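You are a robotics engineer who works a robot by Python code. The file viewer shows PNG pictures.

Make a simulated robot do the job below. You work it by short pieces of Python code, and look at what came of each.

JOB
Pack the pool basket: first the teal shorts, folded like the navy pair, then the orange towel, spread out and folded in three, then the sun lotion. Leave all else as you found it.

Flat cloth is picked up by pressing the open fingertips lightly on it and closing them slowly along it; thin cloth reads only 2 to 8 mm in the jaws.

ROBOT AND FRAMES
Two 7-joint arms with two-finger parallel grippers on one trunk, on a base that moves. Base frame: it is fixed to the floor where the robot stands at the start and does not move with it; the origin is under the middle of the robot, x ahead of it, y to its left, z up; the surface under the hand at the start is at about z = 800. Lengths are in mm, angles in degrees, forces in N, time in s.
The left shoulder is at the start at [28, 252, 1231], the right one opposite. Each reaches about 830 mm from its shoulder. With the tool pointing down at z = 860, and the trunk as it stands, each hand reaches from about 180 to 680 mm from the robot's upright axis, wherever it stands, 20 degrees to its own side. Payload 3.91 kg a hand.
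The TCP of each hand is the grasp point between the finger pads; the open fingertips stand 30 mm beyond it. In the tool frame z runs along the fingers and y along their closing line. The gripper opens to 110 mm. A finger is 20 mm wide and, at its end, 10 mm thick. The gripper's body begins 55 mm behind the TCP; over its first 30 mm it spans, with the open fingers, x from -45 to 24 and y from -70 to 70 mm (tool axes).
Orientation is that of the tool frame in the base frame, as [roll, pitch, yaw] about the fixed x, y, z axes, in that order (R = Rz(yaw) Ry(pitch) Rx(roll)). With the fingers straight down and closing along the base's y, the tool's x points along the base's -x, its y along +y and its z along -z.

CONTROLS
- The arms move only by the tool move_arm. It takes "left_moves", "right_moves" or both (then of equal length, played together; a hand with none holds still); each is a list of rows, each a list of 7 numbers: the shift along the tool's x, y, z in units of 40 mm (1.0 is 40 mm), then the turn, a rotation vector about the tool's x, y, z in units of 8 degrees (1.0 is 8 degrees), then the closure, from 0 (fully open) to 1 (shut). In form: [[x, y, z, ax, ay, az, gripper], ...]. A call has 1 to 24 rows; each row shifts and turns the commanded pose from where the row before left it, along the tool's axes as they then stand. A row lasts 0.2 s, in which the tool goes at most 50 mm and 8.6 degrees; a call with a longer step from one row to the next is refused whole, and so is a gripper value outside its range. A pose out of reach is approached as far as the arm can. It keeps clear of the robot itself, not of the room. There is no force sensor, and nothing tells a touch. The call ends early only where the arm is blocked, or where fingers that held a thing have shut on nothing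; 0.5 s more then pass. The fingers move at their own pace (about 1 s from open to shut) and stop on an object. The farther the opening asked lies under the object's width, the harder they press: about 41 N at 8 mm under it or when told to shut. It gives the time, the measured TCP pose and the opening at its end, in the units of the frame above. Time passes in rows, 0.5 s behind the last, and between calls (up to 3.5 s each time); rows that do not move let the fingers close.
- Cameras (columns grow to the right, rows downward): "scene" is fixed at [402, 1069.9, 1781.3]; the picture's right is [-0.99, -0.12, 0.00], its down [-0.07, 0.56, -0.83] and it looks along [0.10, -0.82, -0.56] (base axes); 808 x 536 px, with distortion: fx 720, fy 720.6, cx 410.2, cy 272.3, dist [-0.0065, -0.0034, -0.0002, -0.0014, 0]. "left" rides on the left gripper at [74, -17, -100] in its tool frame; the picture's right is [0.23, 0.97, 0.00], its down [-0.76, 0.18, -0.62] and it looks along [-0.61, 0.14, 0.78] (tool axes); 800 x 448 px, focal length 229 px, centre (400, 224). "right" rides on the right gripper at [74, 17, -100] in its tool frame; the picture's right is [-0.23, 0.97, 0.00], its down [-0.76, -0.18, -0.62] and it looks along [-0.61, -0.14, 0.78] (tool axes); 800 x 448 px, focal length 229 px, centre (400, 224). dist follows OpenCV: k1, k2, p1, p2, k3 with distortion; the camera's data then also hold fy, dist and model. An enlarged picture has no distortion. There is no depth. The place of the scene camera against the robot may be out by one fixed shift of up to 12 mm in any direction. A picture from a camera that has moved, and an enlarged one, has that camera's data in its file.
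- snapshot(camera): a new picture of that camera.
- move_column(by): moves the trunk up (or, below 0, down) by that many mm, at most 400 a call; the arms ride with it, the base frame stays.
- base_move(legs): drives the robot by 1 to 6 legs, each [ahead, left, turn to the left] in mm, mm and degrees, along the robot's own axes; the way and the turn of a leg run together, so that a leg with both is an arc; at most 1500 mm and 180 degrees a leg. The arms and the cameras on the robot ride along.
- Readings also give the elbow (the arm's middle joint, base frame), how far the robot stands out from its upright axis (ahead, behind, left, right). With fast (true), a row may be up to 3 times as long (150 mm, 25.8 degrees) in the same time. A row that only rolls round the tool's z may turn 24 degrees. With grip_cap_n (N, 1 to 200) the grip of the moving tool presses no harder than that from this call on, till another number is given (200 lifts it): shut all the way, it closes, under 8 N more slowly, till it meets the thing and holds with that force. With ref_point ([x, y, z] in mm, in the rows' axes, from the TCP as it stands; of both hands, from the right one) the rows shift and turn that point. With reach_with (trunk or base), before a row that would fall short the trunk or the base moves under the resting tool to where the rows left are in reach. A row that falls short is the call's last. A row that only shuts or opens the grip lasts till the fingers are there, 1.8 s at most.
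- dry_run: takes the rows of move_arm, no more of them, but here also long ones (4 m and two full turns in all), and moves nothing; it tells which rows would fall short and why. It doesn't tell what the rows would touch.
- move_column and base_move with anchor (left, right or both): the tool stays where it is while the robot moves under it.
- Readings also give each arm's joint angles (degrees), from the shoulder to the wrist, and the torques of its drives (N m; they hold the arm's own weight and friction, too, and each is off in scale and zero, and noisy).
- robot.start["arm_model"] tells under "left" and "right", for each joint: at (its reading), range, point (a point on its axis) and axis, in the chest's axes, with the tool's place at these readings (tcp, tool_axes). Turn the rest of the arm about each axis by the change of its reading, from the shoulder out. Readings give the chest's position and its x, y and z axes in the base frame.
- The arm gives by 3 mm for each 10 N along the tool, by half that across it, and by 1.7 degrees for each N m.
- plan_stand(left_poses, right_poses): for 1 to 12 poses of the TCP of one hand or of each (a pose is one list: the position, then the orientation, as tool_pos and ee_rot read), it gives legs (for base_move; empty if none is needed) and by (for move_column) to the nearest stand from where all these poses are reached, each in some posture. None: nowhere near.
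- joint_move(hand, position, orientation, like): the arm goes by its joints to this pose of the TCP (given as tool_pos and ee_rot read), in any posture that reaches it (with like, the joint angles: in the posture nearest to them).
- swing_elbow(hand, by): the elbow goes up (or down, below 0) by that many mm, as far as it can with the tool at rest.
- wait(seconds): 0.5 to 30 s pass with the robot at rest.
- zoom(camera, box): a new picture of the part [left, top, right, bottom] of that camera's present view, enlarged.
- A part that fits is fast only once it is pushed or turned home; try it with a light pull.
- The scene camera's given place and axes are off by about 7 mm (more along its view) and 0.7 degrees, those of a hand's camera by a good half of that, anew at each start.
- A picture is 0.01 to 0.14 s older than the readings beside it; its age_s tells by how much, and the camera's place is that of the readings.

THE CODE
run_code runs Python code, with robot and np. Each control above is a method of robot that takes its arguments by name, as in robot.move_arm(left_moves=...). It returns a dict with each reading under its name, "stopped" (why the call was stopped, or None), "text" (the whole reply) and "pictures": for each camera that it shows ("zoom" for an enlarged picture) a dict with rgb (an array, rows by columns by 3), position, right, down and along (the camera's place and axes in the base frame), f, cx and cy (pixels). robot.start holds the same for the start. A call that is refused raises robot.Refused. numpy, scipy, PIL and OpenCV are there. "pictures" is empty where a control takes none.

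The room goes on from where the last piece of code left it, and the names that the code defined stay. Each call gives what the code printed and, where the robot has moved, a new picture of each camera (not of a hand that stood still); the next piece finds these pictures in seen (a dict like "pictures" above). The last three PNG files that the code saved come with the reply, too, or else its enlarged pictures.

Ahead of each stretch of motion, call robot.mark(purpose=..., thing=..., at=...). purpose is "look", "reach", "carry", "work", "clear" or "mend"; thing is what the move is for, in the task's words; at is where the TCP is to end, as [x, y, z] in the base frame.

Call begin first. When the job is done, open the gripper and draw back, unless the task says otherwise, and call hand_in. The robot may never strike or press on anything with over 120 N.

Request:
begin()

```text
The code runs in /workdir/runs/start0.
time_s: 0.0
left_tool_pos: [421.0, 87.9, 1077.2]
left_ee_rot: [179.9, 0.0, 179.9]
left_finger_gap: 110.0
left_joint angles: [110.6, 28.3, -91.1, 107.4, -84.2, 90.2, -101.1]
left_joint torques: [19.82, -1.17, 12.77, -2.18, 0.1, 0.12, -0.1]
left_elbow: [333.0, 383.9, 1263.1]
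right_tool_pos: [567.3, -112.3, 1030.8]
right_ee_rot: [-179.8, -0.3, 179.9]
right_finger_gap: 110.0
right_joint angles: [96.5, 18.4, -78.0, 70.2, 79.8, -96.6, 50.6]
right_joint torques: [21.82, -0.04, 8.18, 1.62, 0.07, -0.1, 0.09]
right_elbow: [351.0, -329.1, 1192.0]
trunk travel left (down, up): [-484.0, 30.0]
robot x, y, heading: [-0.3, 4.3, -0.2]
stands out: [620.0, 280.0, 440.0, 400.0]
chest position: [8.7, 0.0, 1235.8]
chest axes: [[0.9687, 0.0, -0.2483], [0.0, 1.0, 0.0], [0.2483, 0.0, 0.9687]]
at 0 s; pictures: scene, right, left
```

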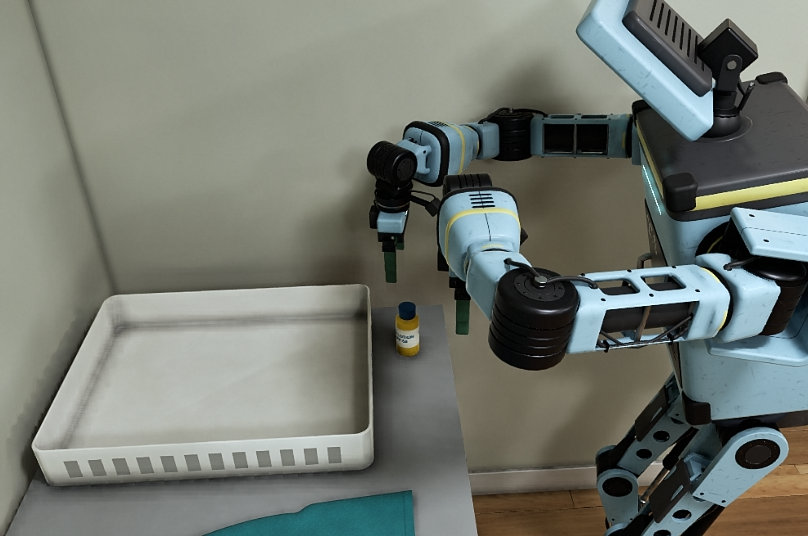

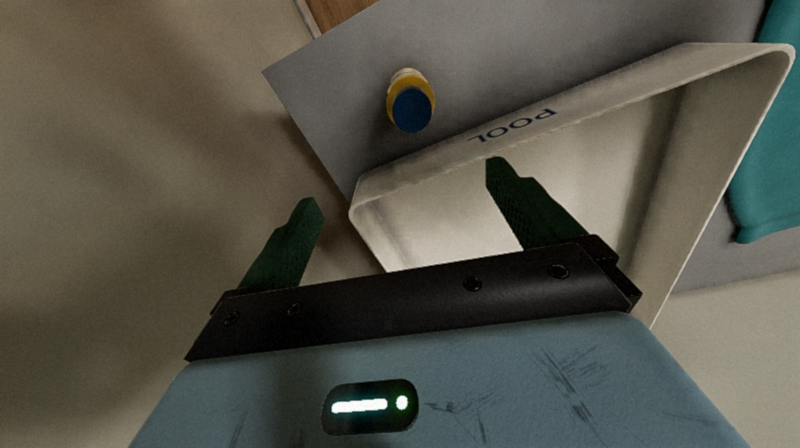

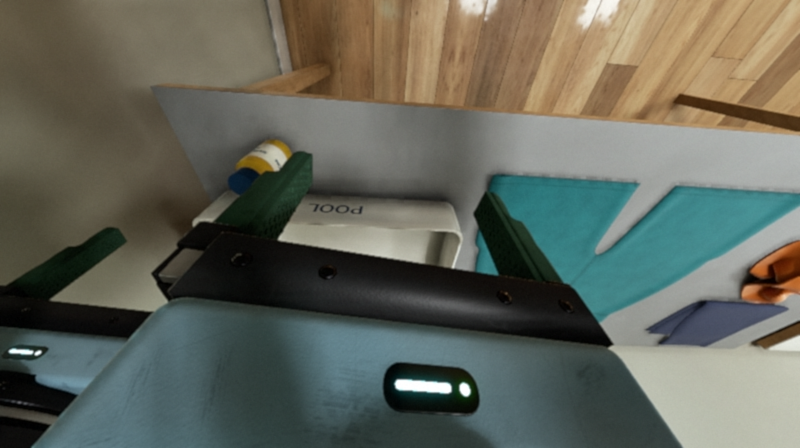

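```python
import numpy as np, cv2
from PIL import Image
print(robot.start.keys())
for k,p in robot.start['pictures'].items():
    print(k, {kk:(vv if kk!='rgb' else vv.shape) for kk,vv in p.items()})
print(robot.start['arm_model'])
z=robot.zoom(camera='left', box=[470,150,800,400])
print(z['text'])
z=robot.zoom(camera='left', box=[620,220,800,360])
z=robot.zoom(camera='scene', box=[0,260,500,536])
```

```text
dict_keys(['stopped', 'text', 'time_s', 'left_tool_pos', 'left_ee_rot', 'left_finger_gap', 'left_joint angles', 'left_joint torques', 'left_elbow', 'right_tool_pos', 'right_ee_rot', 'right_finger_gap', 'right_joint angles', 'right_joint torques', 'right_elbow', 'trunk travel left (down, up)', 'robot x, y, heading', 'stands out', 'chest position', 'chest axes', 'pictures', 'arm_model'])
scene {'position': array([ 402. , 1069.9, 1781.3]), 'right': array([-0.9932, -0.1162,  0.    ]), 'down': array([-0.0655,  0.5602, -0.8258]), 'along': array([ 0.096 , -0.8202, -0.564 ]), 'f': 720.0, 'cx': 410.2, 'cy': 272.3, 'fy': 720.6, 'dist': array([-0.0065, -0.0034, -0.0002, -0.0014,  0.    ]), 'model': 'radial', 'age_s': 0.09, 'rgb': (536, 808, 3)}
right {'position': array([ 494. ,  -94.1, 1131. ]), 'right': array([ 0.2278,  0.9737, -0.0046]), 'down': array([ 0.7638, -0.1758,  0.621 ]), 'along': array([ 0.6039, -0.145 , -0.7838]), 'f': 229.4, 'cx': 400.0, 'cy': 224.0, 'age_s': 0.069, 'rgb': (448, 800, 3)}
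left {'position': array([ 348. ,   71.5, 1177. ]), 'right': array([-2.260e-01,  9.742e-01,  2.000e-04]), 'down': array([0.7618, 0.1766, 0.6233]), 'along': array([ 0.6071,  0.141 , -0.782 ]), 'f': 229.4, 'cx': 400.0, 'cy': 224.0, 'age_s': 0.08, 'rgb': (448, 800, 3)}
{'left': {'at': [110.62, 28.34, -91.12, 107.41, -84.19, 90.18, -101.12], 'range': [[-66.0, 170.0], [-23.0, 147.0], [-147.0, 147.0], [2.0, 144.0], [-164.0, 164.0], [-115.0, 115.0], [-172.0, 172.0]], 'point': [[20.0, 182.0, 0.0], [20.0, 252.0, 0.0], [102.2, 299.4, 30.9], [307.7, 383.6, 107.6], [353.4, 292.8, 122.7], [391.9, 87.7, 132.9], [405.5, 87.8, 79.7]], 'axis': [[0.0, -1.0, 0.0], [-0.3521, 0.0, 0.936], [-0.8238, -0.4747, -0.3099], [0.3433, 0.0172, -0.9391], [-0.1841, 0.9817, -0.0493], [0.951, 0.1905, 0.2434], [-0.2477, -0.0009, 0.9688]], 'slides': [False, False, False, False, False, False, False], 'tcp': [438.9, 87.9, -51.1], 'tool_axes': [[-0.9688, 0.0024, -0.2477], [0.0021, 1.0, 0.0015], [0.2477, 0.0009, -0.9688]]}, 'right': {'at': [96.49, 18.37, -77.98, 70.24, 79.76, -96.64, 50.62], 'range': [[-66.0, 170.0], [-23.0, 147.0], [-147.0, 147.0], [2.0, 144.0], [-164.0, 164.0], [-115.0, 115.0], [-172.0, 172.0]], 'point': [[20.0, -182.0, 0.0], [20.0, -252.0, 0.0], [114.2, -283.5, 10.7], [342.3, -329.0, 42.9], [423.6, -271.9, 69.4], [545.7, -111.7, 124.5], [559.2, -111.9, 71.2]], 'axis': [[0.0, -1.0, 0.0], [0.113, 0.0, -0.9936], [0.943, -0.3151, 0.1073], [-0.1757, -0.1976, 0.9644], [0.5849, 0.767, 0.2637], [0.748, -0.6358, 0.1904], [0.244, -0.0034, -0.9698]], 'slides': [False, False, False, False, False, False, False], 'tcp': [592.1, -112.3, -59.7], 'tool_axes': [[-0.9698, 0.0018, -0.244], [0.0025, 1.0, -0.0028], [0.244, -0.0034, -0.9698]]}}
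1.79 times; it has an f, cx and cy of its own
at 0 s; pictures: 002_zoom.png, 003_zoom.png, 004_zoom.png
```

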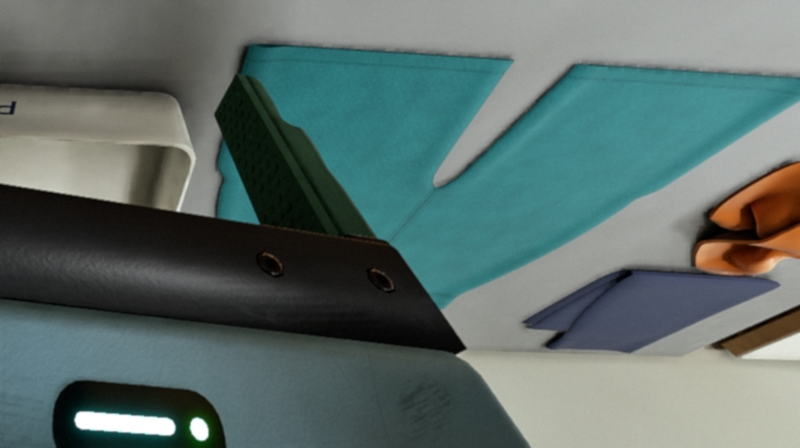

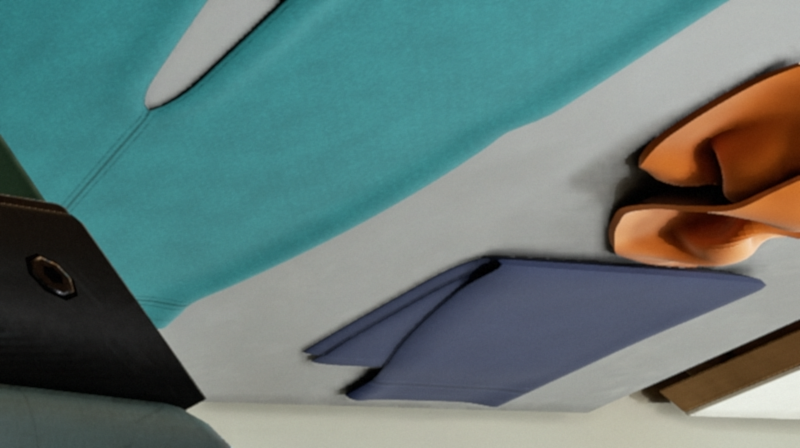

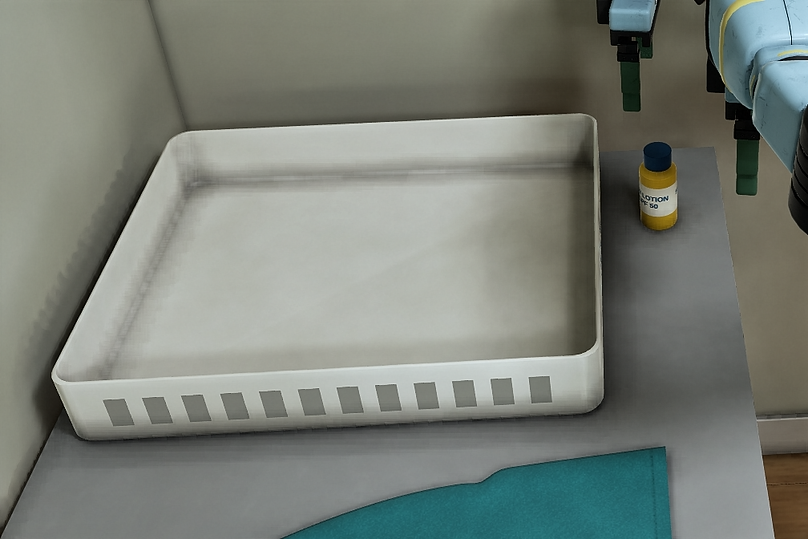

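```python
from scipy.spatial.transform import Rotation as Rot
def ray(p,u,v):
    x=(u-p['cx'])/p['f']; y=(v-p['cy'])/p.get('fy',p['f'])
    if 'dist' in p and p['dist'] is not None:
        K=np.array([[p['f'],0,p['cx']],[0,p.get('fy',p['f']),p['cy']],[0,0,1]])
        x,y=cv2.undistortPoints(np.array([[[u,v]]],float),K,np.array(p['dist'],float))[0,0]
    d=np.array(p['along'])+x*np.array(p['right'])+y*np.array(p['down'])
    return np.array(p['position'],float), d/np.linalg.norm(d)
def onz(p,u,v,z=800):
    o,d=ray(p,u,v); return o+d*(z-o[2])/d[2]
def proj(p,P):
    P=np.asarray(P,float)-p['position']
    zc=P@p['along']; x=P@p['right']/zc; y=P@p['down']/zc
    if 'dist' in p and p['dist'] is not None:
        k1,k2,p1,p2,k3=p['dist']; r2=x*x+y*y
        f=1+k1*r2+k2*r2**2+k3*r2**3
        x,y=x*f+2*p1*x*y+p2*(r2+2*x*x), y*f+p1*(r2+2*y*y)+2*p2*x*y
    return np.stack([p['f']*x+p['cx'],p.get('fy',p['f'])*y+p['cy'],zc],-1)
def tri(obs):
    A=np.zeros((3,3));b=np.zeros(3)
    for p,u,v in obs:
        o,d=ray(p,u,v);M=np.eye(3)-np.outer(d,d);A+=M;b+=M@o
    X=np.linalg.solve(A,b)
    return X,[float(np.linalg.norm(np.cross(X-ray(p,u,v)[0],ray(p,u,v)[1]))) for p,u,v in obs]
def ortho(p,xr,yr,z=800,s=1.0,grid=100,name=None):
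    # up = +x, left = +y
    xs=np.arange(xr[1],xr[0],-s); ys=np.arange(yr[1],yr[0],-s)
    X,Y=np.meshgrid(xs,ys,indexing='ij')
    q=proj(p,np.stack([X,Y,np.full_like(X,z)],-1))
    u=q[...,0].astype(np.float32);v=q[...,1].astype(np.float32);u[q[...,2]<=0]=-1e4
    im=cv2.remap(np.ascontiguousarray(p['rgb']),u,v,cv2.INTER_CUBIC)
    if grid:
        im=im.copy();ov=im.copy()
        for x in range(int(np.ceil(xr[0]/grid)*grid),int(xr[1]),grid):
            r=int(round((xr[1]-x)/s));cv2.line(ov,(0,r),(im.shape[1],r),(255,255,0),1)
        for y in range(int(np.ceil(yr[0]/grid)*grid),int(yr[1]),grid):
            c=int(round((yr[1]-y)/s));cv2.line(ov,(c,0),(c,im.shape[0]),(255,255,0),1)
        im=cv2.addWeighted(im,0.7,ov,0.3,0)
        for x in range(int(np.ceil(xr[0]/grid)*grid),int(xr[1]),grid):
            r=int(round((xr[1]-x)/s));cv2.putText(im,str(x),(2,r-2),0,0.4,(255,0,0),1)
        for y in range(int(np.ceil(yr[0]/grid)*grid),int(yr[1]),grid):
            c=int(round((yr[1]-y)/s));cv2.putText(im,str(y),(c+2,12),0,0.4,(255,0,0),1)
    if name: Image.fromarray(im).save(name)
    return im
P0=robot.start['pictures']
ortho(P0['left'],(300,1300),(-450,1600),s=1.5,name='o_left.png')
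ortho(P0['scene'],(300,1300),(-450,700),s=1.3,name='o_scene.png')
ortho(P0['right'],(300,1300),(-450,700),s=1.3,name='o_right.png')
```

```text
at 0 s; pictures: o_left.png, o_scene.png, o_right.png
```

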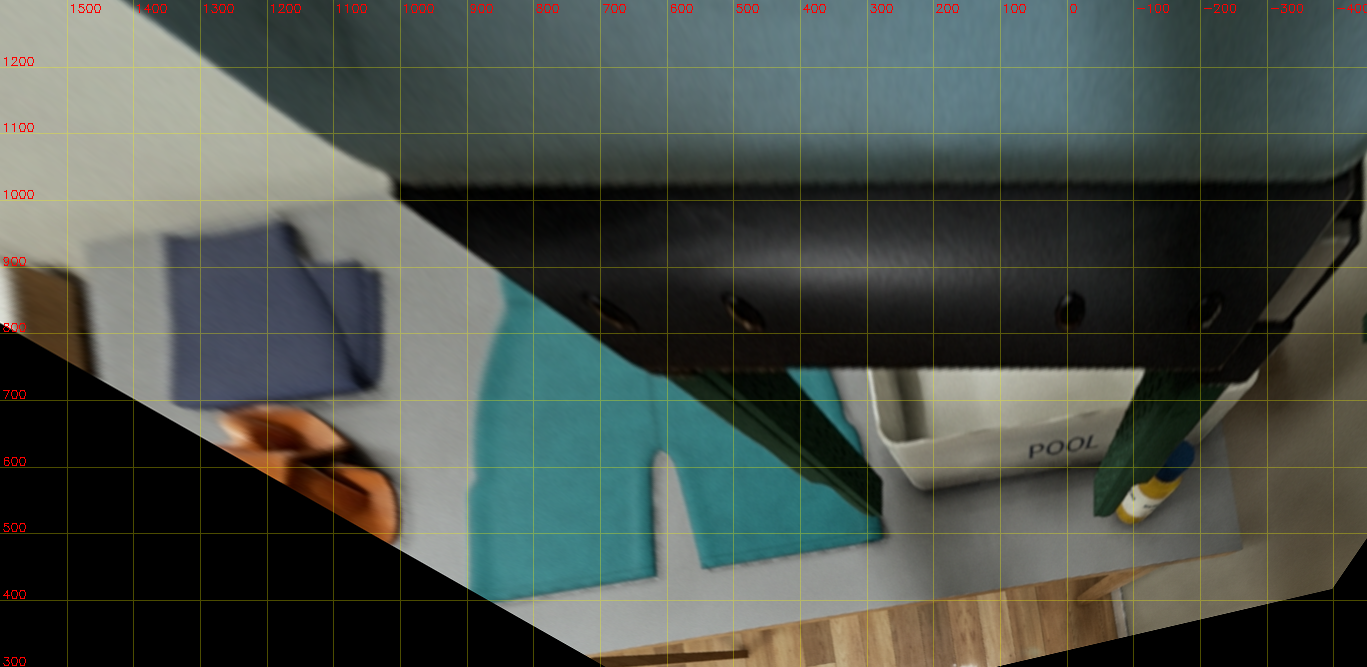

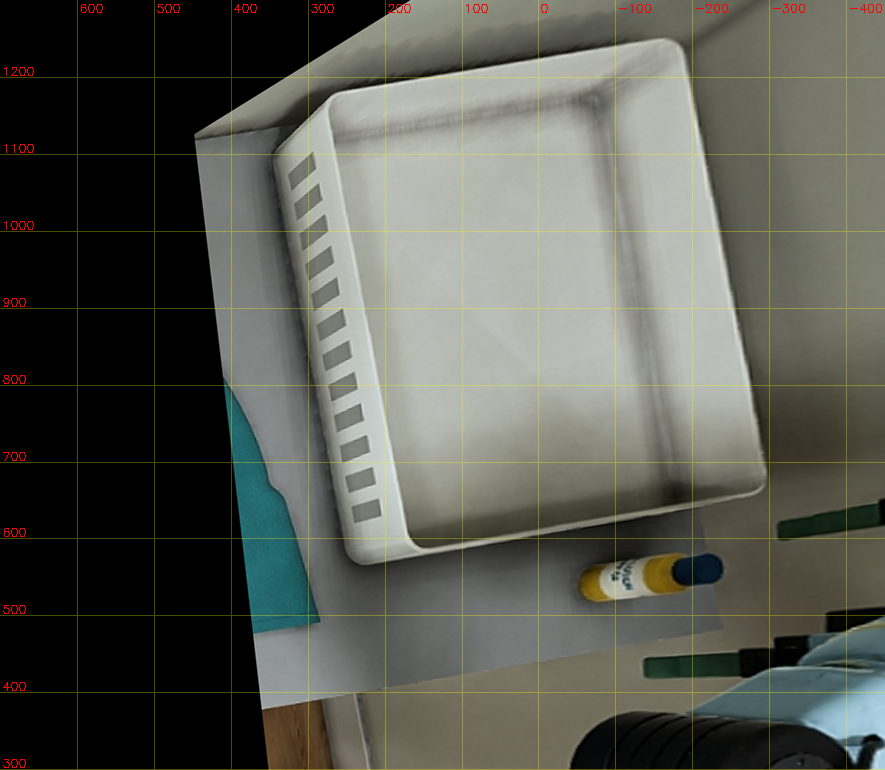

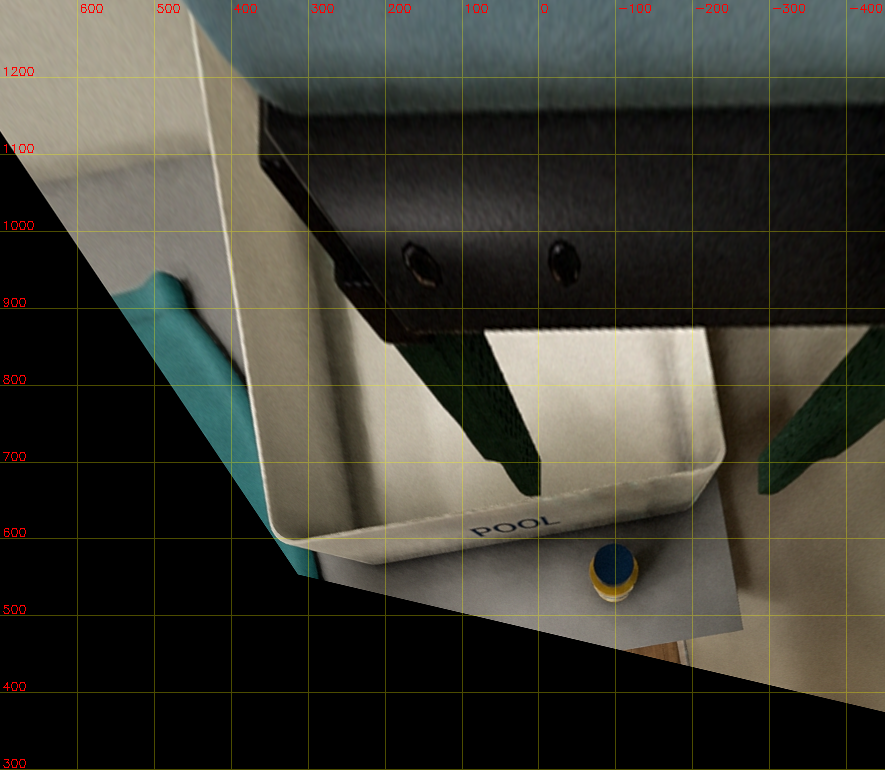

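```python
z1=robot.zoom(camera='left', box=[635,275,795,365])['pictures']['zoom']
z2=robot.zoom(camera='left', box=[600,60,800,200])['pictures']['zoom']
z3=robot.zoom(camera='scene', box=[350,280,470,380])['pictures']['zoom']
print({k:v for k,v in z1.items() if k!='rgb'})
# table corner, bottle, shorts corner triangulation
S,L,Rr=P0['scene'],P0['left'],P0['right']
print('table corner',tri([(S,442.5,305),(L,151,86),(Rr,262,71)]))
print('shorts corner',tri([(S,412,490.5),(L,492,175)]))
print('bottle top',tri([(S,407,306),(L,238,182),(Rr,411,111)]))
```

```text
{'position': array([ 348. ,   71.5, 1177. ]), 'right': array([-2.260e-01,  9.742e-01,  2.000e-04]), 'down': array([0.7618, 0.1766, 0.6233]), 'along': array([ 0.6071,  0.141 , -0.782 ]), 'f': 1141.7, 'cx': -1168.0, 'cy': -253.9, 'age_s': 0.08}
table corner (array([ 483.23130545, -280.11112953,  771.34570656]), [4.0698833905047, 5.441962300461199, 2.4059818073264787])
shorts corner (array([493.75931655, 278.99487559, 792.9795023 ]), [2.585739906612009, 2.5857399066119906])
bottle top (array([ 544.1789597 , -100.93039668,  896.95485565]), [4.040222778015396, 7.635809227678726, 4.438359598061117])
at 0 s; pictures: 005_zoom.png, 006_zoom.png, 007_zoom.png
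```

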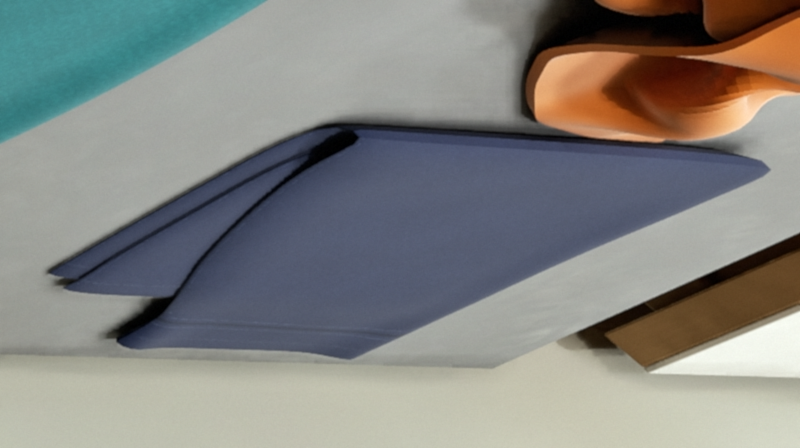

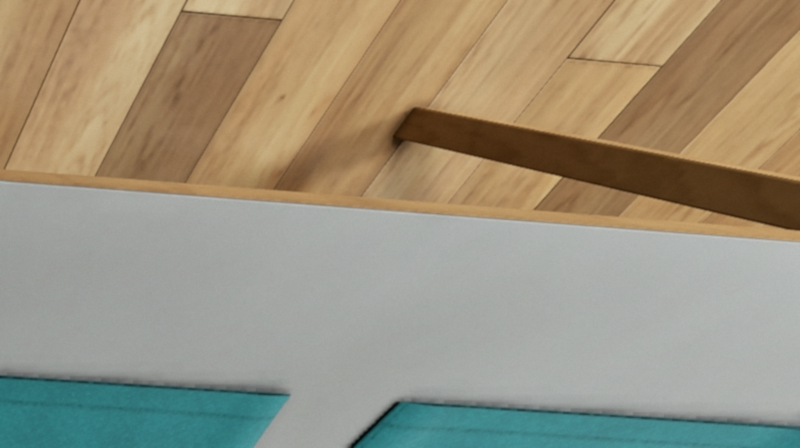

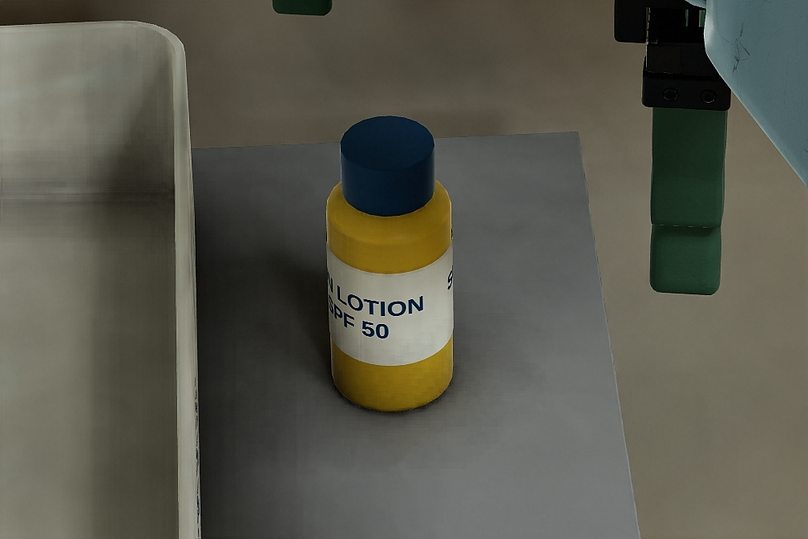

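```python
z4=robot.zoom(camera='scene', box=[480,250,808,536])['pictures']['zoom']
def ony(p,u,v,y):
    o,d=ray(p,u,v); return o+d*(y-o[1])/d[1]
for nm,u,v,y in [('torso low front',686,420,150),('torso low front',686,420,120),('knee',600,485,-60),('knee',600,485,60),('hip',757,452,130),('knee2',608,515,80)]:
    print(nm,y,ony(S,u,v,y).round())
for x in (650,700,750,800,850,900,950):
    r=robot.plan_stand(left_poses=[[x,252,825,180,0,180]])
    print(x,r['text'] if isinstance(r,dict) else r)
```

```text
torso low front 150 [ 35. 150. 881.]
torso low front 120 [ 23. 120. 852.]
knee -60 [ 95. -60. 449.]
knee 60 [128.  60. 590.]
hip 130 [-110.  130.  797.]
knee2 80 [104.  80. 523.]
650 legs: [[75.0, 0.0, 0.0]]
by: -100.0
700 legs: [[150.0, 0.0, 0.0]]
by: -100.0
750 legs: [[150.0, 0.0, 0.0]]
by: -200.0
800 legs: [[225.0, 0.0, 0.0]]
by: -100.0
850 legs: [[300.0, 75.0, 0.0]]
by: -100.0
900 legs: [[300.0, 75.0, 0.0], [0.0, 0.0, -15.0]]
by: -100.0
950 legs: [[300.0, 75.0, 0.0], [0.0, 0.0, -15.0]]
by: -100.0
at 0 s; pictures: scene, 008_zoom.png
```

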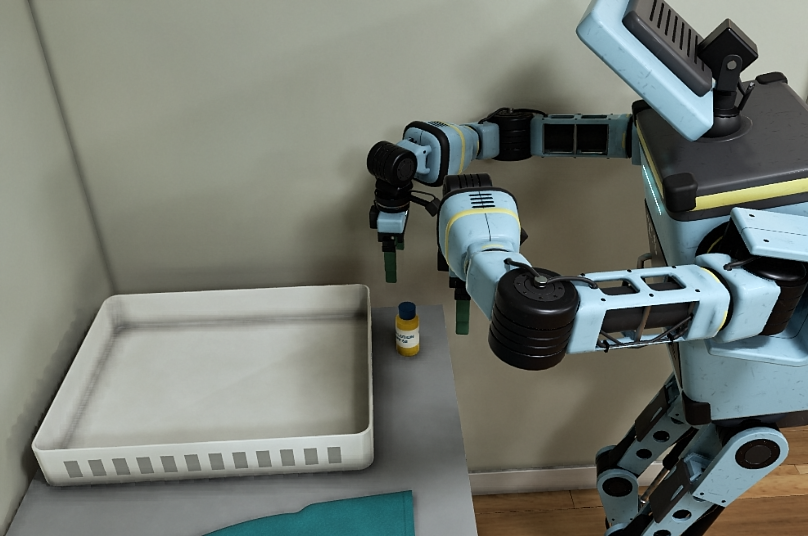

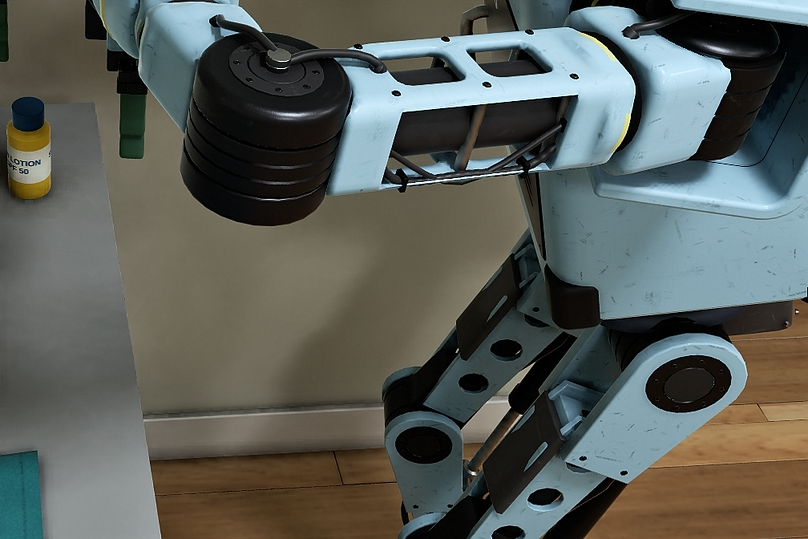

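```python
# table edge direction
for nm,p,pts in [('L',L,[(151,86),(400,104),(600,118),(790,133)]),('S',S,[(442.5,305),(460,420),(477,534)])]:
    for z in (780,800):
        Q=np.array([onz(p,u,v,z) for u,v in pts]); k=np.polyfit(Q[:,1],Q[:,0],1); print(nm,z,np.degrees(np.arctan(-k[0])),k[1])
print('left leg foot',onz(L,700,91,0), 'right leg foot', onz(L,327,68,0))
AM=robot.start['arm_model']
def fk(hand,q):
    m=AM[hand]; R=np.eye(3); t=np.zeros(3); pts=[];axs=[]
    for i in range(7):
        p=R@np.array(m['point'][i])+t; a=R@np.array(m['axis'][i]); a/=np.linalg.norm(a)
        pts.append(p);axs.append(a)
        Ri=Rot.from_rotvec(a*np.radians(q[i]-m['at'][i])).as_matrix()
        R=Ri@R; t=Ri@(t-p)+p
    return R@np.array(m['tcp'])+t, R@np.array(m['tool_axes']).T, np.array(pts), np.array(axs)
st=robot.start
C=np.array(st['chest axes']).T; c0=np.array(st['chest position'])
for h in ('left','right'):
    p,R,pts,_=fk(h,st[h+'_joint angles']); print(C@p+c0,(C@R).round(3),(pts@C.T+c0).round())
def ik(hand,P,R,q0,C=C,c=c0,it=100,margin=4):
    P=C.T@(np.array(P)-c); R=C.T@R; q=np.array(q0,float); rg=np.array(AM[hand]['range'])
    for _ in range(it):
        p,Rc,pts,axs=fk(hand,q)
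        e=np.r_[P-p,200*Rot.from_matrix(R@Rc.T).as_rotvec()]
        if np.linalg.norm(e)<0.5: break
        J=np.vstack([np.cross(axs,p-pts).T,200*axs.T])
        dq=np.degrees(J.T@np.linalg.solve(J@J.T+100*np.eye(6),e))
        dq*=min(1,15/np.abs(dq).max())
        q=np.clip(q+dq,rg[:,0]+margin,rg[:,1]-margin)
    return q,np.linalg.norm(e)
import inspect
print([m for m in dir(robot) if not m.startswith('_')])
```

```text
L 780 9.276734705564001 437.27055317332906
L 800 9.276734705564007 433.36164694047505
S 780 9.771778100078372 437.49613136674463
S 800 9.771778100078382 440.4675688057927
left leg foot [ 214.01736256 1423.04566855    0.        ] right leg foot [ 505.10598597 -210.67005916    0.        ]
[ 421.09853884   87.66220608 1077.2916312 ] [[-1.     0.003 -0.001]
 [ 0.003  1.     0.001]
 [ 0.001  0.001 -1.   ]] [[  28.  182. 1231.]
 [  28.  252. 1231.]
 [ 115.  299. 1240.]
 [ 334.  383. 1264.]
 [ 382.  293. 1267.]
 [ 421.   87. 1267.]
 [ 421.   88. 1212.]]
[ 567.63106498 -112.60481441 1030.88838041] [[-1.     0.002 -0.005]
 [ 0.003  1.    -0.003]
 [ 0.005 -0.003 -1.   ]] [[  28. -182. 1231.]
 [  28. -252. 1231.]
 [ 122. -284. 1218.]
 [ 351. -329. 1192.]
 [ 436. -272. 1198.]
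 [ 568. -112. 1221.]
 [ 568. -112. 1166.]]
['Refused', 'start']
at 0 s; pictures: none, as the robot has not moved
```

```python
TH=np.radians(9.4)
RT=Rot.from_euler('z',TH).as_matrix()   # table -> base
def T2B(p): return RT@np.array(p,float)
def B2T(p): return RT.T@np.array(p,float)
RD=np.diag([-1.,1,-1])
def ori(yaw=0,fwd=0,side=0):
    # table frame: yaw of hand about z; fwd: fingers lean to the hand's ahead; side: fingers lean to +b (table)
    return Rot.from_euler('x',side,degrees=True).as_matrix()@Rot.from_euler('z',yaw,degrees=True).as_matrix()@Rot.from_euler('y',-fwd,degrees=True).as_matrix()@RD
print(ori(0,30,0)[:,2],ori(0,0,30)[:,2])
def segd(p1,p2,q1,q2):
    t=np.linspace(0,1,8)[:,None]; A=p1+(p2-p1)*t;B=q1+(q2-q1)*t
    return np.linalg.norm(A[:,None]-B[None],axis=-1).min()
def wristd(hand,P,R,ar,br,h,dz):
    Rh=Rot.from_euler('z',h,degrees=True).as_matrix()
    sh=np.array([ar,br,0])+Rh@np.array([28,252 if hand=='left' else -252,1231+dz])
    return np.linalg.norm(np.array(P)-190*R[:,2]-sh)
res=[]
for h in (-45,-40,-35,-30,-20,-10,0,10,20,30,35,40,45):
  for br in range(200,900,50):
    ar=428-(60+55*np.cos(np.radians(h))+170*abs(np.sin(np.radians(h))))
    ar=min(ar,428-160)
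    for wh in ('left','right'):
        hh='right' if wh=='left' else 'left'
        dw=[];dh=[]
        for t in np.linspace(0,np.pi,7):
            dw.append(wristd(wh,[990,505+160*np.cos(t),820+140*np.sin(t)],ori(0,25,0),ar,br,h,-120))
            dh.append(wristd(hh,[556,505+290*np.cos(t),820+240*np.sin(t)],ori(0,0,0),ar,br,h,-120))
        res.append((max(max(dw),max(dh)),h,br,round(ar),wh,round(max(dw)),round(max(dh)),round(min(dh))))
res.sort()
for r in res[:30]: print(r)
```

```text
[ 0.5        0.        -0.8660254] [ 0.         0.5       -0.8660254]
(np.float64(661.4350787323738), -35, 550, 225, 'left', 661, 658, 459)
(np.float64(661.6843980840735), -45, 600, 209, 'left', 662, 648, 518)
(np.float64(662.9447874422606), 40, 450, 217, 'right', 653, 663, 490)
(np.float64(667.4606257125296), 35, 450, 225, 'right', 667, 651, 460)
(np.float64(667.9776051991552), 45, 400, 209, 'right', 668, 642, 519)
(np.float64(669.7138316113891), -40, 550, 217, 'left', 647, 670, 488)
(np.float64(671.3883433576609), -20, 500, 258, 'left', 671, 657, 358)
(np.float64(673.2030508183897), 45, 450, 209, 'right', 637, 673, 517)
(np.float64(675.3841111535266), 30, 500, 235, 'right', 652, 675, 423)
(np.float64(675.4666420658439), -30, 550, 235, 'left', 675, 645, 428)
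(np.float64(677.1313219199383), 20, 500, 258, 'right', 677, 648, 358)
(np.float64(677.3650587183806), -40, 600, 217, 'left', 677, 637, 493)
(np.float64(678.788296246979), -10, 450, 268, 'left', 679, 679, 310)
(np.float64(679.677971988082), -45, 550, 209, 'left', 632, 680, 515)
(np.float64(681.5716782399195), 30, 450, 235, 'right', 682, 638, 429)
(np.float64(683.0728113705835), -30, 500, 235, 'left', 646, 683, 423)
(np.float64(683.7575050443324), 40, 400, 217, 'right', 684, 630, 493)
(np.float64(683.9734930664819), 10, 550, 268, 'right', 684, 670, 308)
(np.float64(687.1665887662026), 35, 500, 225, 'right', 638, 687, 454)
(np.float64(690.0398239815698), 20, 550, 258, 'right', 649, 690, 360)
(np.float64(692.4831989817524), -35, 600, 225, 'left', 692, 624, 465)
(np.float64(694.021206135995), -45, 650, 209, 'left', 694, 619, 525)
(np.float64(694.584515969189), -35, 500, 225, 'left', 633, 695, 453)
(np.float64(697.5671411918602), 40, 500, 217, 'right', 624, 698, 482)
(np.float64(698.4858916037884), -20, 450, 258, 'left', 644, 698, 362)
(np.float64(698.9565826078621), 35, 400, 225, 'right', 699, 617, 465)
(np.float64(700.7376634277459), 45, 350, 209, 'right', 701, 614, 526)
(np.float64(700.8805867786823), 0, 600, 268, 'right', 701, 695, 278)
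(np.float64(701.0598442636958), -20, 550, 258, 'left', 701, 616, 362)
(np.float64(704.5636947785488), 0, 400, 268, 'left', 696, 705, 281)
at 0 s; pictures: none, as the robot has not moved
```

```python
from scipy.spatial.transform import Slerp
state=dict(robot.start)
def pose(h,s=None):
    s=s or state
    return np.array(s[h+'_tool_pos'],float), Rot.from_euler('xyz',s[h+'_ee_rot'],degrees=True).as_matrix()
def poseT(h,s=None):
    p,R=pose(h,s); return RT.T@p, RT.T@R
def rows_from(p,R,seq):
    out=[]
    for P,Rn,g in seq:
        d=R.T@(np.array(P)-p)/40; w=Rot.from_matrix(R.T@Rn).as_rotvec(degrees=True)/8
        out.append([float(v) for v in (*d,*w,g)]); p=np.array(P,float);R=Rn
    return out
for x in (600,620,640,660,680,700,720,750,800):
    p,R=pose('left')
    r=robot.dry_run(left_moves=rows_from(p,R,[([x,252,825],RD,0)]))
    print(x,r['text'])
```

```text
600 every row is in reach
620 every row is in reach
640 left hand would fall short: row 1 (row 1: joint 7 at its end (1 is at the shoulder); short by 8.0 mm and 0.0 degrees; the last pose is in reach with the trunk moved by -100.0 mm; with reach_with the robot looks for a place from which the rows are in reach)
660 left hand would fall short: row 1 (row 1: joint 7 at its end (1 is at the shoulder); short by 31.0 mm and 0.0 degrees; the last pose is in reach with the trunk moved by -150.0 mm; with reach_with the robot looks for a place from which the rows are in reach)
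680 left hand would fall short: row 1 (row 1: joint 7 at its end (1 is at the shoulder); short by 55.0 mm and 0.0 degrees; the last pose is in reach with the trunk moved by -200.0 mm; with reach_with the robot looks for a place from which the rows are in reach)
700 left hand would fall short: row 1 (row 1: joint 7 at its end (1 is at the shoulder); short by 76.0 mm and 0.0 degrees; the last pose is in reach with the trunk moved by -100.0 mm; with reach_with the robot looks for a place from which the rows are in reach)
720 left hand would fall short: row 1 (row 1: the arm is stretched; short by 99.0 mm and 0.0 degrees; the last pose is in reach with the trunk moved by -200.0 mm; with reach_with the robot looks for a place from which the rows are in reach)
750 left hand would fall short: row 1 (row 1: joint 7 at its end (1 is at the shoulder); short by 131.0 mm and 0.0 degrees; no clear posture reaches the last pose from here; it does with the base 100.0 mm ahead and 0.0 to the left and the trunk moved by -150.0; with reach_with the robot looks for a place from which the rows are in reach)
800 left hand would fall short: row 1 (row 1: the arm is stretched; short by 183.0 mm and 0.0 degrees; no clear posture reaches the last pose from here; it does with the base 200.0 mm ahead and 0.0 to the left and the trunk moved by -150.0; with reach_with the robot looks for a place from which the rows are in reach)
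at 0 s; pictures: scene
```

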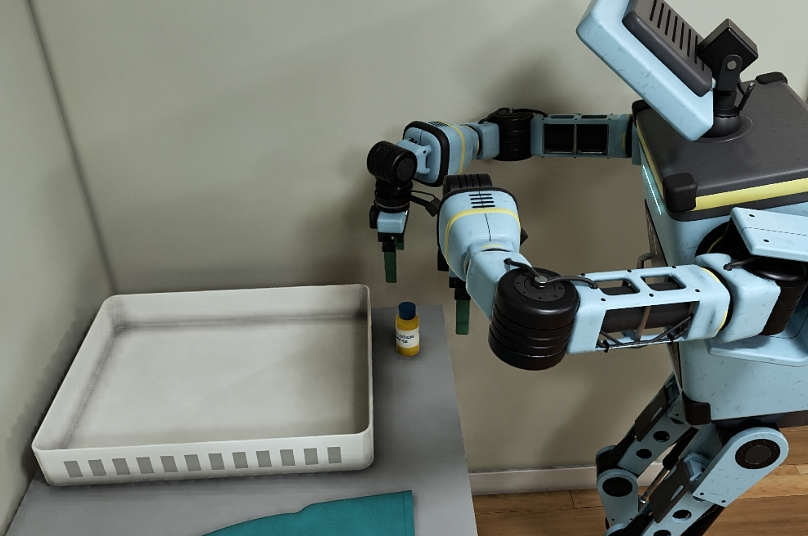

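```python
import re
for x in (620,640,660,680,690,700,710,720,730,740,760):
    p,R=pose('right')
    r=robot.dry_run(right_moves=rows_from(p,R,[([x,-252,825],RD,0)]))
    print(x,r['text'][30:200])
```

```text
620 
640 ow 1 (row 1: the arm is stretched; short by 11.0 mm and 0.0 degrees; the last pose is in reach with the trunk moved by -100.0 mm; with reach_with the robot looks for a pl
660 ow 1 (row 1: the arm is stretched; short by 44.0 mm and 0.0 degrees; the last pose is in reach with the trunk moved by -150.0 mm; with reach_with the robot looks for a pl
680 ow 1 (row 1: the arm is stretched; short by 73.0 mm and 0.0 degrees; the last pose is in reach with the trunk moved by -200.0 mm; with reach_with the robot looks for a pl
690 ow 1 (row 1: the arm is stretched; short by 87.0 mm and 0.0 degrees; the last pose is in reach with the trunk moved by -100.0 mm; with reach_with the robot looks for a pl
700 ow 1 (row 1: the arm is stretched; short by 100.0 mm and 0.0 degrees; the last pose is in reach with the trunk moved by -100.0 mm; with reach_with the robot looks for a p
710 ow 1 (row 1: the arm is stretched; short by 112.0 mm and 0.0 degrees; the last pose is in reach with the trunk moved by -150.0 mm; with reach_with the robot looks for a p
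720 ow 1 (row 1: the arm is stretched; short by 123.0 mm and 0.0 degrees; the last pose is in reach with the trunk moved by -200.0 mm; with reach_with the robot looks for a p
730 ow 1 (row 1: the arm is stretched; short by 134.0 mm and 0.0 degrees; the last pose is in reach with the trunk moved by -250.0 mm; with reach_with the robot looks for a p
740 ow 1 (row 1: the arm is stretched; short by 146.0 mm and 0.0 degrees; the last pose is in reach with the trunk moved by -300.0 mm; with reach_with the robot looks for a p
760 ow 1 (row 1: the arm is stretched; short by 167.0 mm and 0.0 degrees; no clear posture reaches the last pose from here; it does with the base 100.0 mm ahead and 0.0 to th
at 0 s; pictures: scene
```

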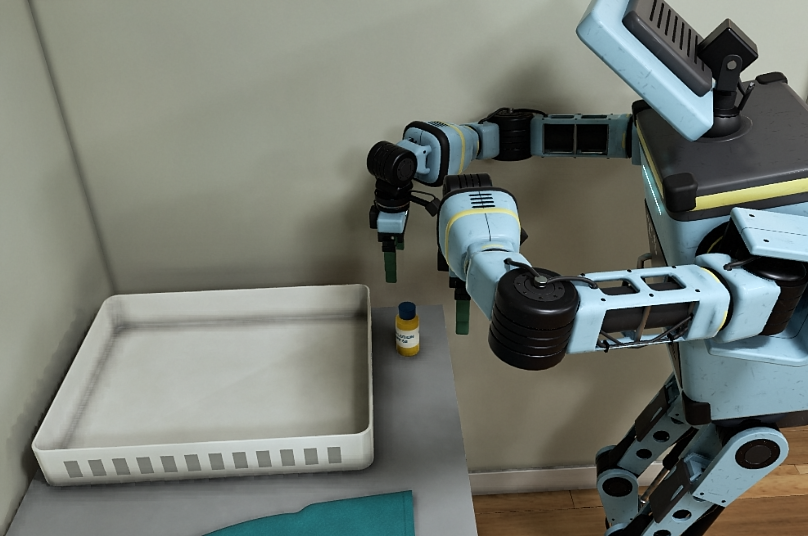

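```python
def upd(r,show=True):
    global state
    state={**state,**r}
    if show:
        print('t',r.get('time_s'),'stopped',r.get('stopped'))
        for h in ('left','right'):
            p,R=poseT(h)
            print(h,'T',p.round(1),'z-axis',R[:,2].round(2),'y-axis',R[:,1].round(2),'gap',state[h+'_finger_gap'],'q',state[h+'_joint angles'],'tau',state[h+'_joint torques'])
        x,y,hd=state['robot x, y, heading']; print('robot T',B2T([x,y,0])[:2].round(1),round(hd-np.degrees(TH),1),'trunk',state['trunk travel left (down, up)'])
    return r
robot.mark(purpose='reach',thing='teal shorts',at=[float(v) for v in T2B([990,665,825])])
r=upd(robot.move_column(by=-100,anchor='both'))
print(r['text'])
```

```text
t 1.2 stopped the arm was blocked; the commanded pose is now the measured one
left T [ 431.5   18.1 1078.4] z-axis [ 0. -0. -1.] y-axis [ 0.17  0.99 -0.  ] gap 110.0 q [115.8, 28.7, -87.9, 109.5, -82.2, 93.1, -99.1] tau [18.66, -0.93, 11.76, -2.82, 0.15, 0.07, -0.15]
right T [ 543.1 -202.9 1030.9] z-axis [-0. -0. -1.] y-axis [ 0.17  0.99 -0.  ] gap 110.0 q [101.6, 19.8, -76.1, 74.4, 80.6, -99.6, 53.2] tau [21.55, 1.3, 8.37, 0.32, 0.14, -0.02, -0.05]
robot T [0.5 4.4] -9.6 trunk [-463.0, 52.0]
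time_s: 1.2
left_tool_pos: [422.8, 88.3, 1078.4]
left_ee_rot: [-180.0, 0.1, 179.8]
left_finger_gap: 110.0
left_joint angles: [115.8, 28.7, -87.9, 109.5, -82.2, 93.1, -99.1]
left_joint torques: [18.66, -0.93, 11.76, -2.82, 0.15, 0.07, -0.15]
left_elbow: [344.0, 385.9, 1247.8]
right_tool_pos: [568.9, -111.5, 1030.9]
right_ee_rot: [-179.8, -0.2, 179.9]
right_finger_gap: 110.0
right_joint angles: [101.6, 19.8, -76.1, 74.4, 80.6, -99.6, 53.2]
right_joint torques: [21.55, 1.3, 8.37, 0.32, 0.14, -0.02, -0.05]
right_elbow: [362.2, -336.9, 1177.0]
trunk travel left (down, up): [-463.0, 52.0]
robot x, y, heading: [-0.2, 4.4, -0.2]
stands out: [620.0, 280.0, 450.0, 410.0]
chest position: [23.2, 0.7, 1214.0]
chest axes: [[0.9485, -0.0002, -0.3167], [0.0, 1.0, -0.0007], [0.3167, 0.0006, 0.9485]]
stopped: the arm was blocked; the commanded pose is now the measured one
at 1 s; pictures: scene
```

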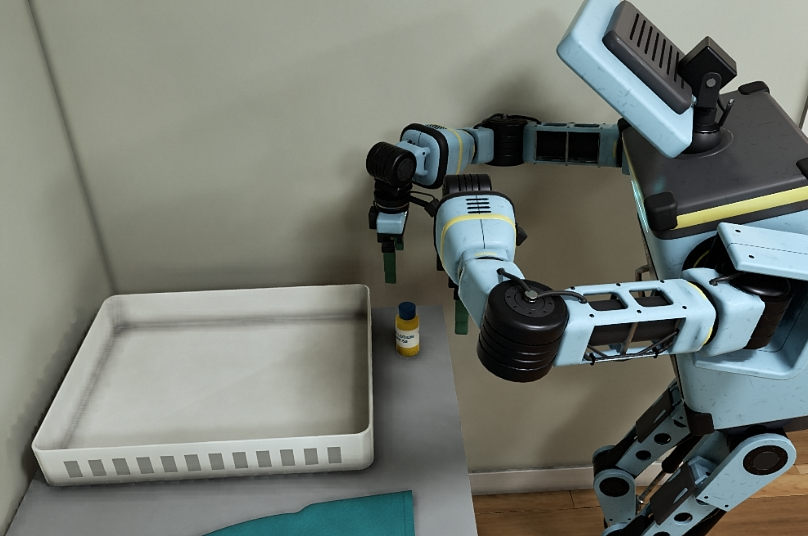

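```python
def robT():
    x,y,hd=state['robot x, y, heading']; p=B2T([x,y,0]); return p[0],p[1],hd-np.degrees(TH)
def leg_to(a,b,h,start=None,twist=True):
    a0,b0,h0=start or robT()
    d=Rot.from_euler('z',-h0,degrees=True).as_matrix()[:2,:2]@np.array([a-a0,b-b0]); th=np.radians(h-h0)
    if twist and abs(th)>1e-4:
        V=np.array([[np.sin(th),-(1-np.cos(th))],[1-np.cos(th),np.sin(th)]])/th
        d=np.linalg.solve(V,d)
    return [float(d[0]),float(d[1]),float(h-h0)]
print('left leg foot',B2T(onz(L,677,99,0)))
lg=leg_to(270,850,-22); print(lg)
robot.mark(purpose='reach',thing='teal shorts',at=[float(v) for v in T2B([970,655,825])])
r=upd(robot.base_move(legs=[lg]))
```

```text
left leg foot [ 480.56371217 1292.02590641    0.        ]
[29.106635900475137, 888.7841963784614, -12.4]
t 9.3 stopped None
left T [ 679.9  763.7 1076.9] z-axis [ 0.  0. -1.] y-axis [0.36 0.93 0.  ] gap 110.0 q [115.5, 28.8, -88.0, 109.6, -82.2, 93.0, -99.1] tau [19.55, -1.3, 12.35, -2.5, 0.09, 0.16, -0.09]
right T [ 745.5  524.1 1030.7] z-axis [-0. -0. -1.] y-axis [ 0.36  0.93 -0.  ] gap 110.0 q [101.5, 19.7, -76.2, 74.3, 80.6, -99.5, 53.2] tau [20.68, -0.03, 8.27, 0.87, 0.19, 0.02, 0.05]
robot T [256.  833.9] -20.8 trunk [-463.0, 51.0]
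at 9 s; pictures: scene, right, left
```

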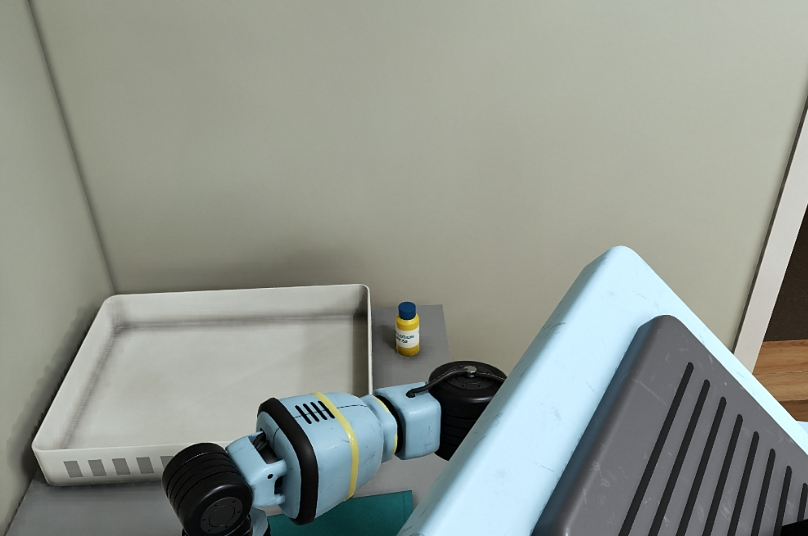

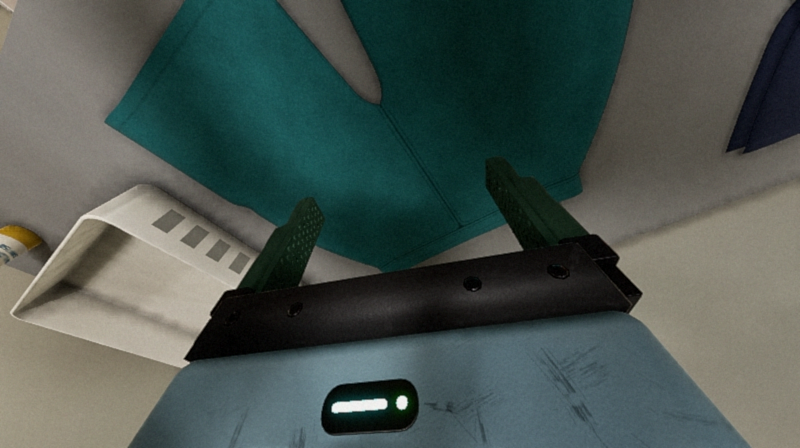

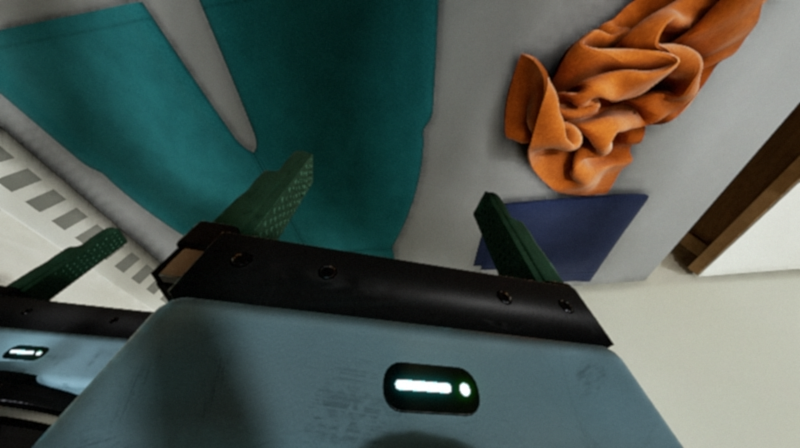

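```python
def toT(p):
    q=dict(p)
    for k in ('position','right','down','along'): q[k]=RT.T@np.array(p[k],float)
    return q
P1={k:toT(v) for k,v in seen.items()}
P0T={k:toT(v) for k,v in P0.items()}
def zoomT(cam,box,name=None):
    z=toT(robot.zoom(camera=cam,box=box)['pictures']['zoom'])
    if name: Image.fromarray(z['rgb']).save(name)
    return z
print('crotch',tri([(P1['left'],253,153),(P1['right'],380,105),(P0T['left'],598,254)]))
print('crotch',tri([(P1['left'],253,153),(P1['right'],380,105)]))
print('r hem',tri([(P1['right'],105,122),(P0T['left'],492,175),(P0T['scene'],412,490.5)]))
print('r inner hem',tri([(P1['left'],141,2),(P0T['left'],638,183)]))
print('navy corner',tri([(P1['left'],648,195),(P0T['left'],789.5,309)]))
ortho(P1['left'],(400,1250),(100,1400),z=797,s=1.2,name='a.png')
ortho(P1['right'],(400,1250),(100,1400),z=797,s=1.2,name='b.png')
zt=zoomT('left',[460,0,800,210],'c.png')
```

```text
crotch (array([720.02651305, 507.56772493, 796.1781564 ]), [1.1134492400804945, 1.7342486739352247, 1.034750612201118])
crotch (array([720.35166412, 507.63966936, 797.01912528]), [1.3505705577959517, 1.3505705577960767])
r hem (array([530.73587781, 192.73478711, 800.02397382]), [5.9397776505174935, 2.4088570579099065, 7.008443475348092])
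r inner hem (array([530.00670966, 470.55800536, 795.02746085]), [3.089400018569989, 3.0894000185699824])
navy corner (array([ 902.13180459, 1214.30753502,  799.1795903 ]), [2.5880221069070424, 2.5880221069069718])
at 9 s; pictures: a.png, b.png, c.png
```

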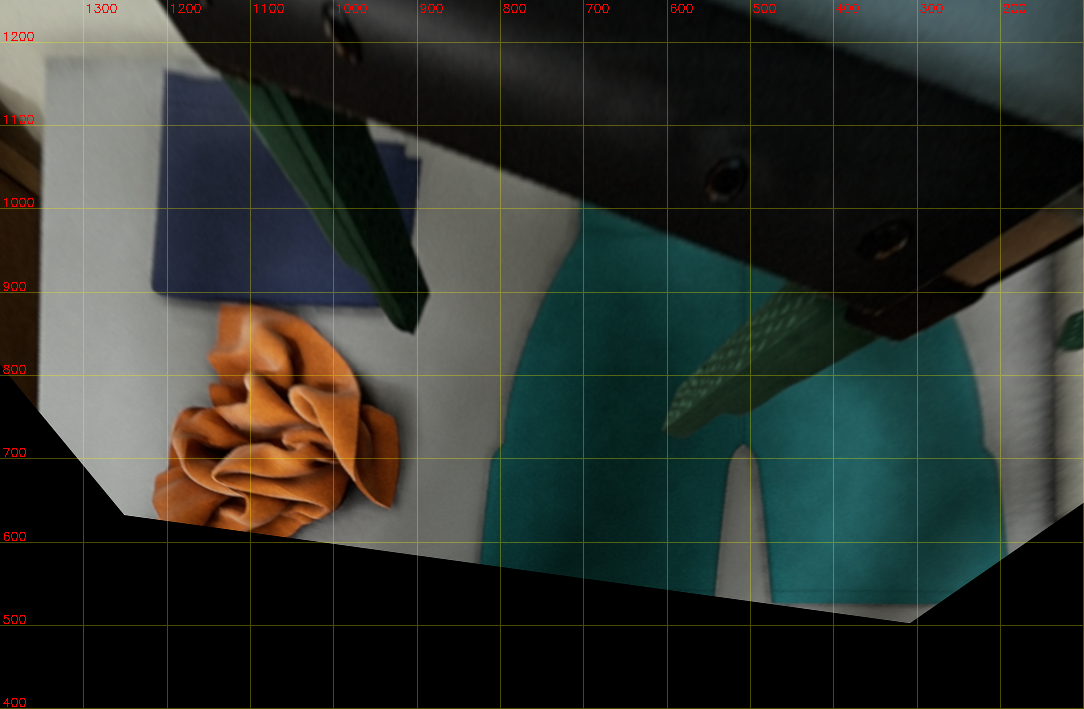

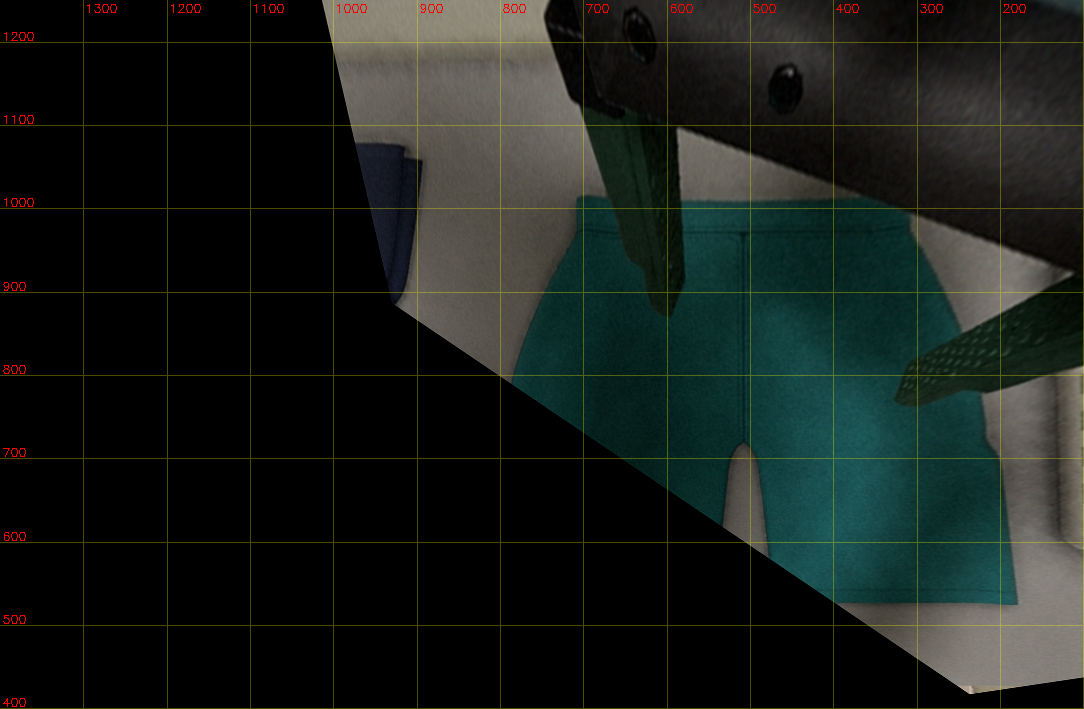

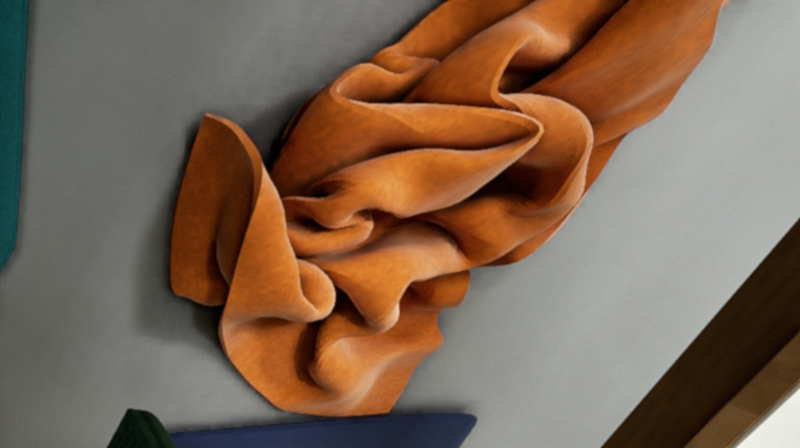

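```python
zn1=zoomT('left',[465,180,665,292],'a.png')
zn2=zoomT('right',[600,0,800,170],'b.png')
z1T=toT(z1)
ortho(z1T,(800,1250),(830,1330),z=800,s=0.6,grid=50,name='c.png');
```

```text
at 9 s; pictures: a.png, b.png, c.png
```

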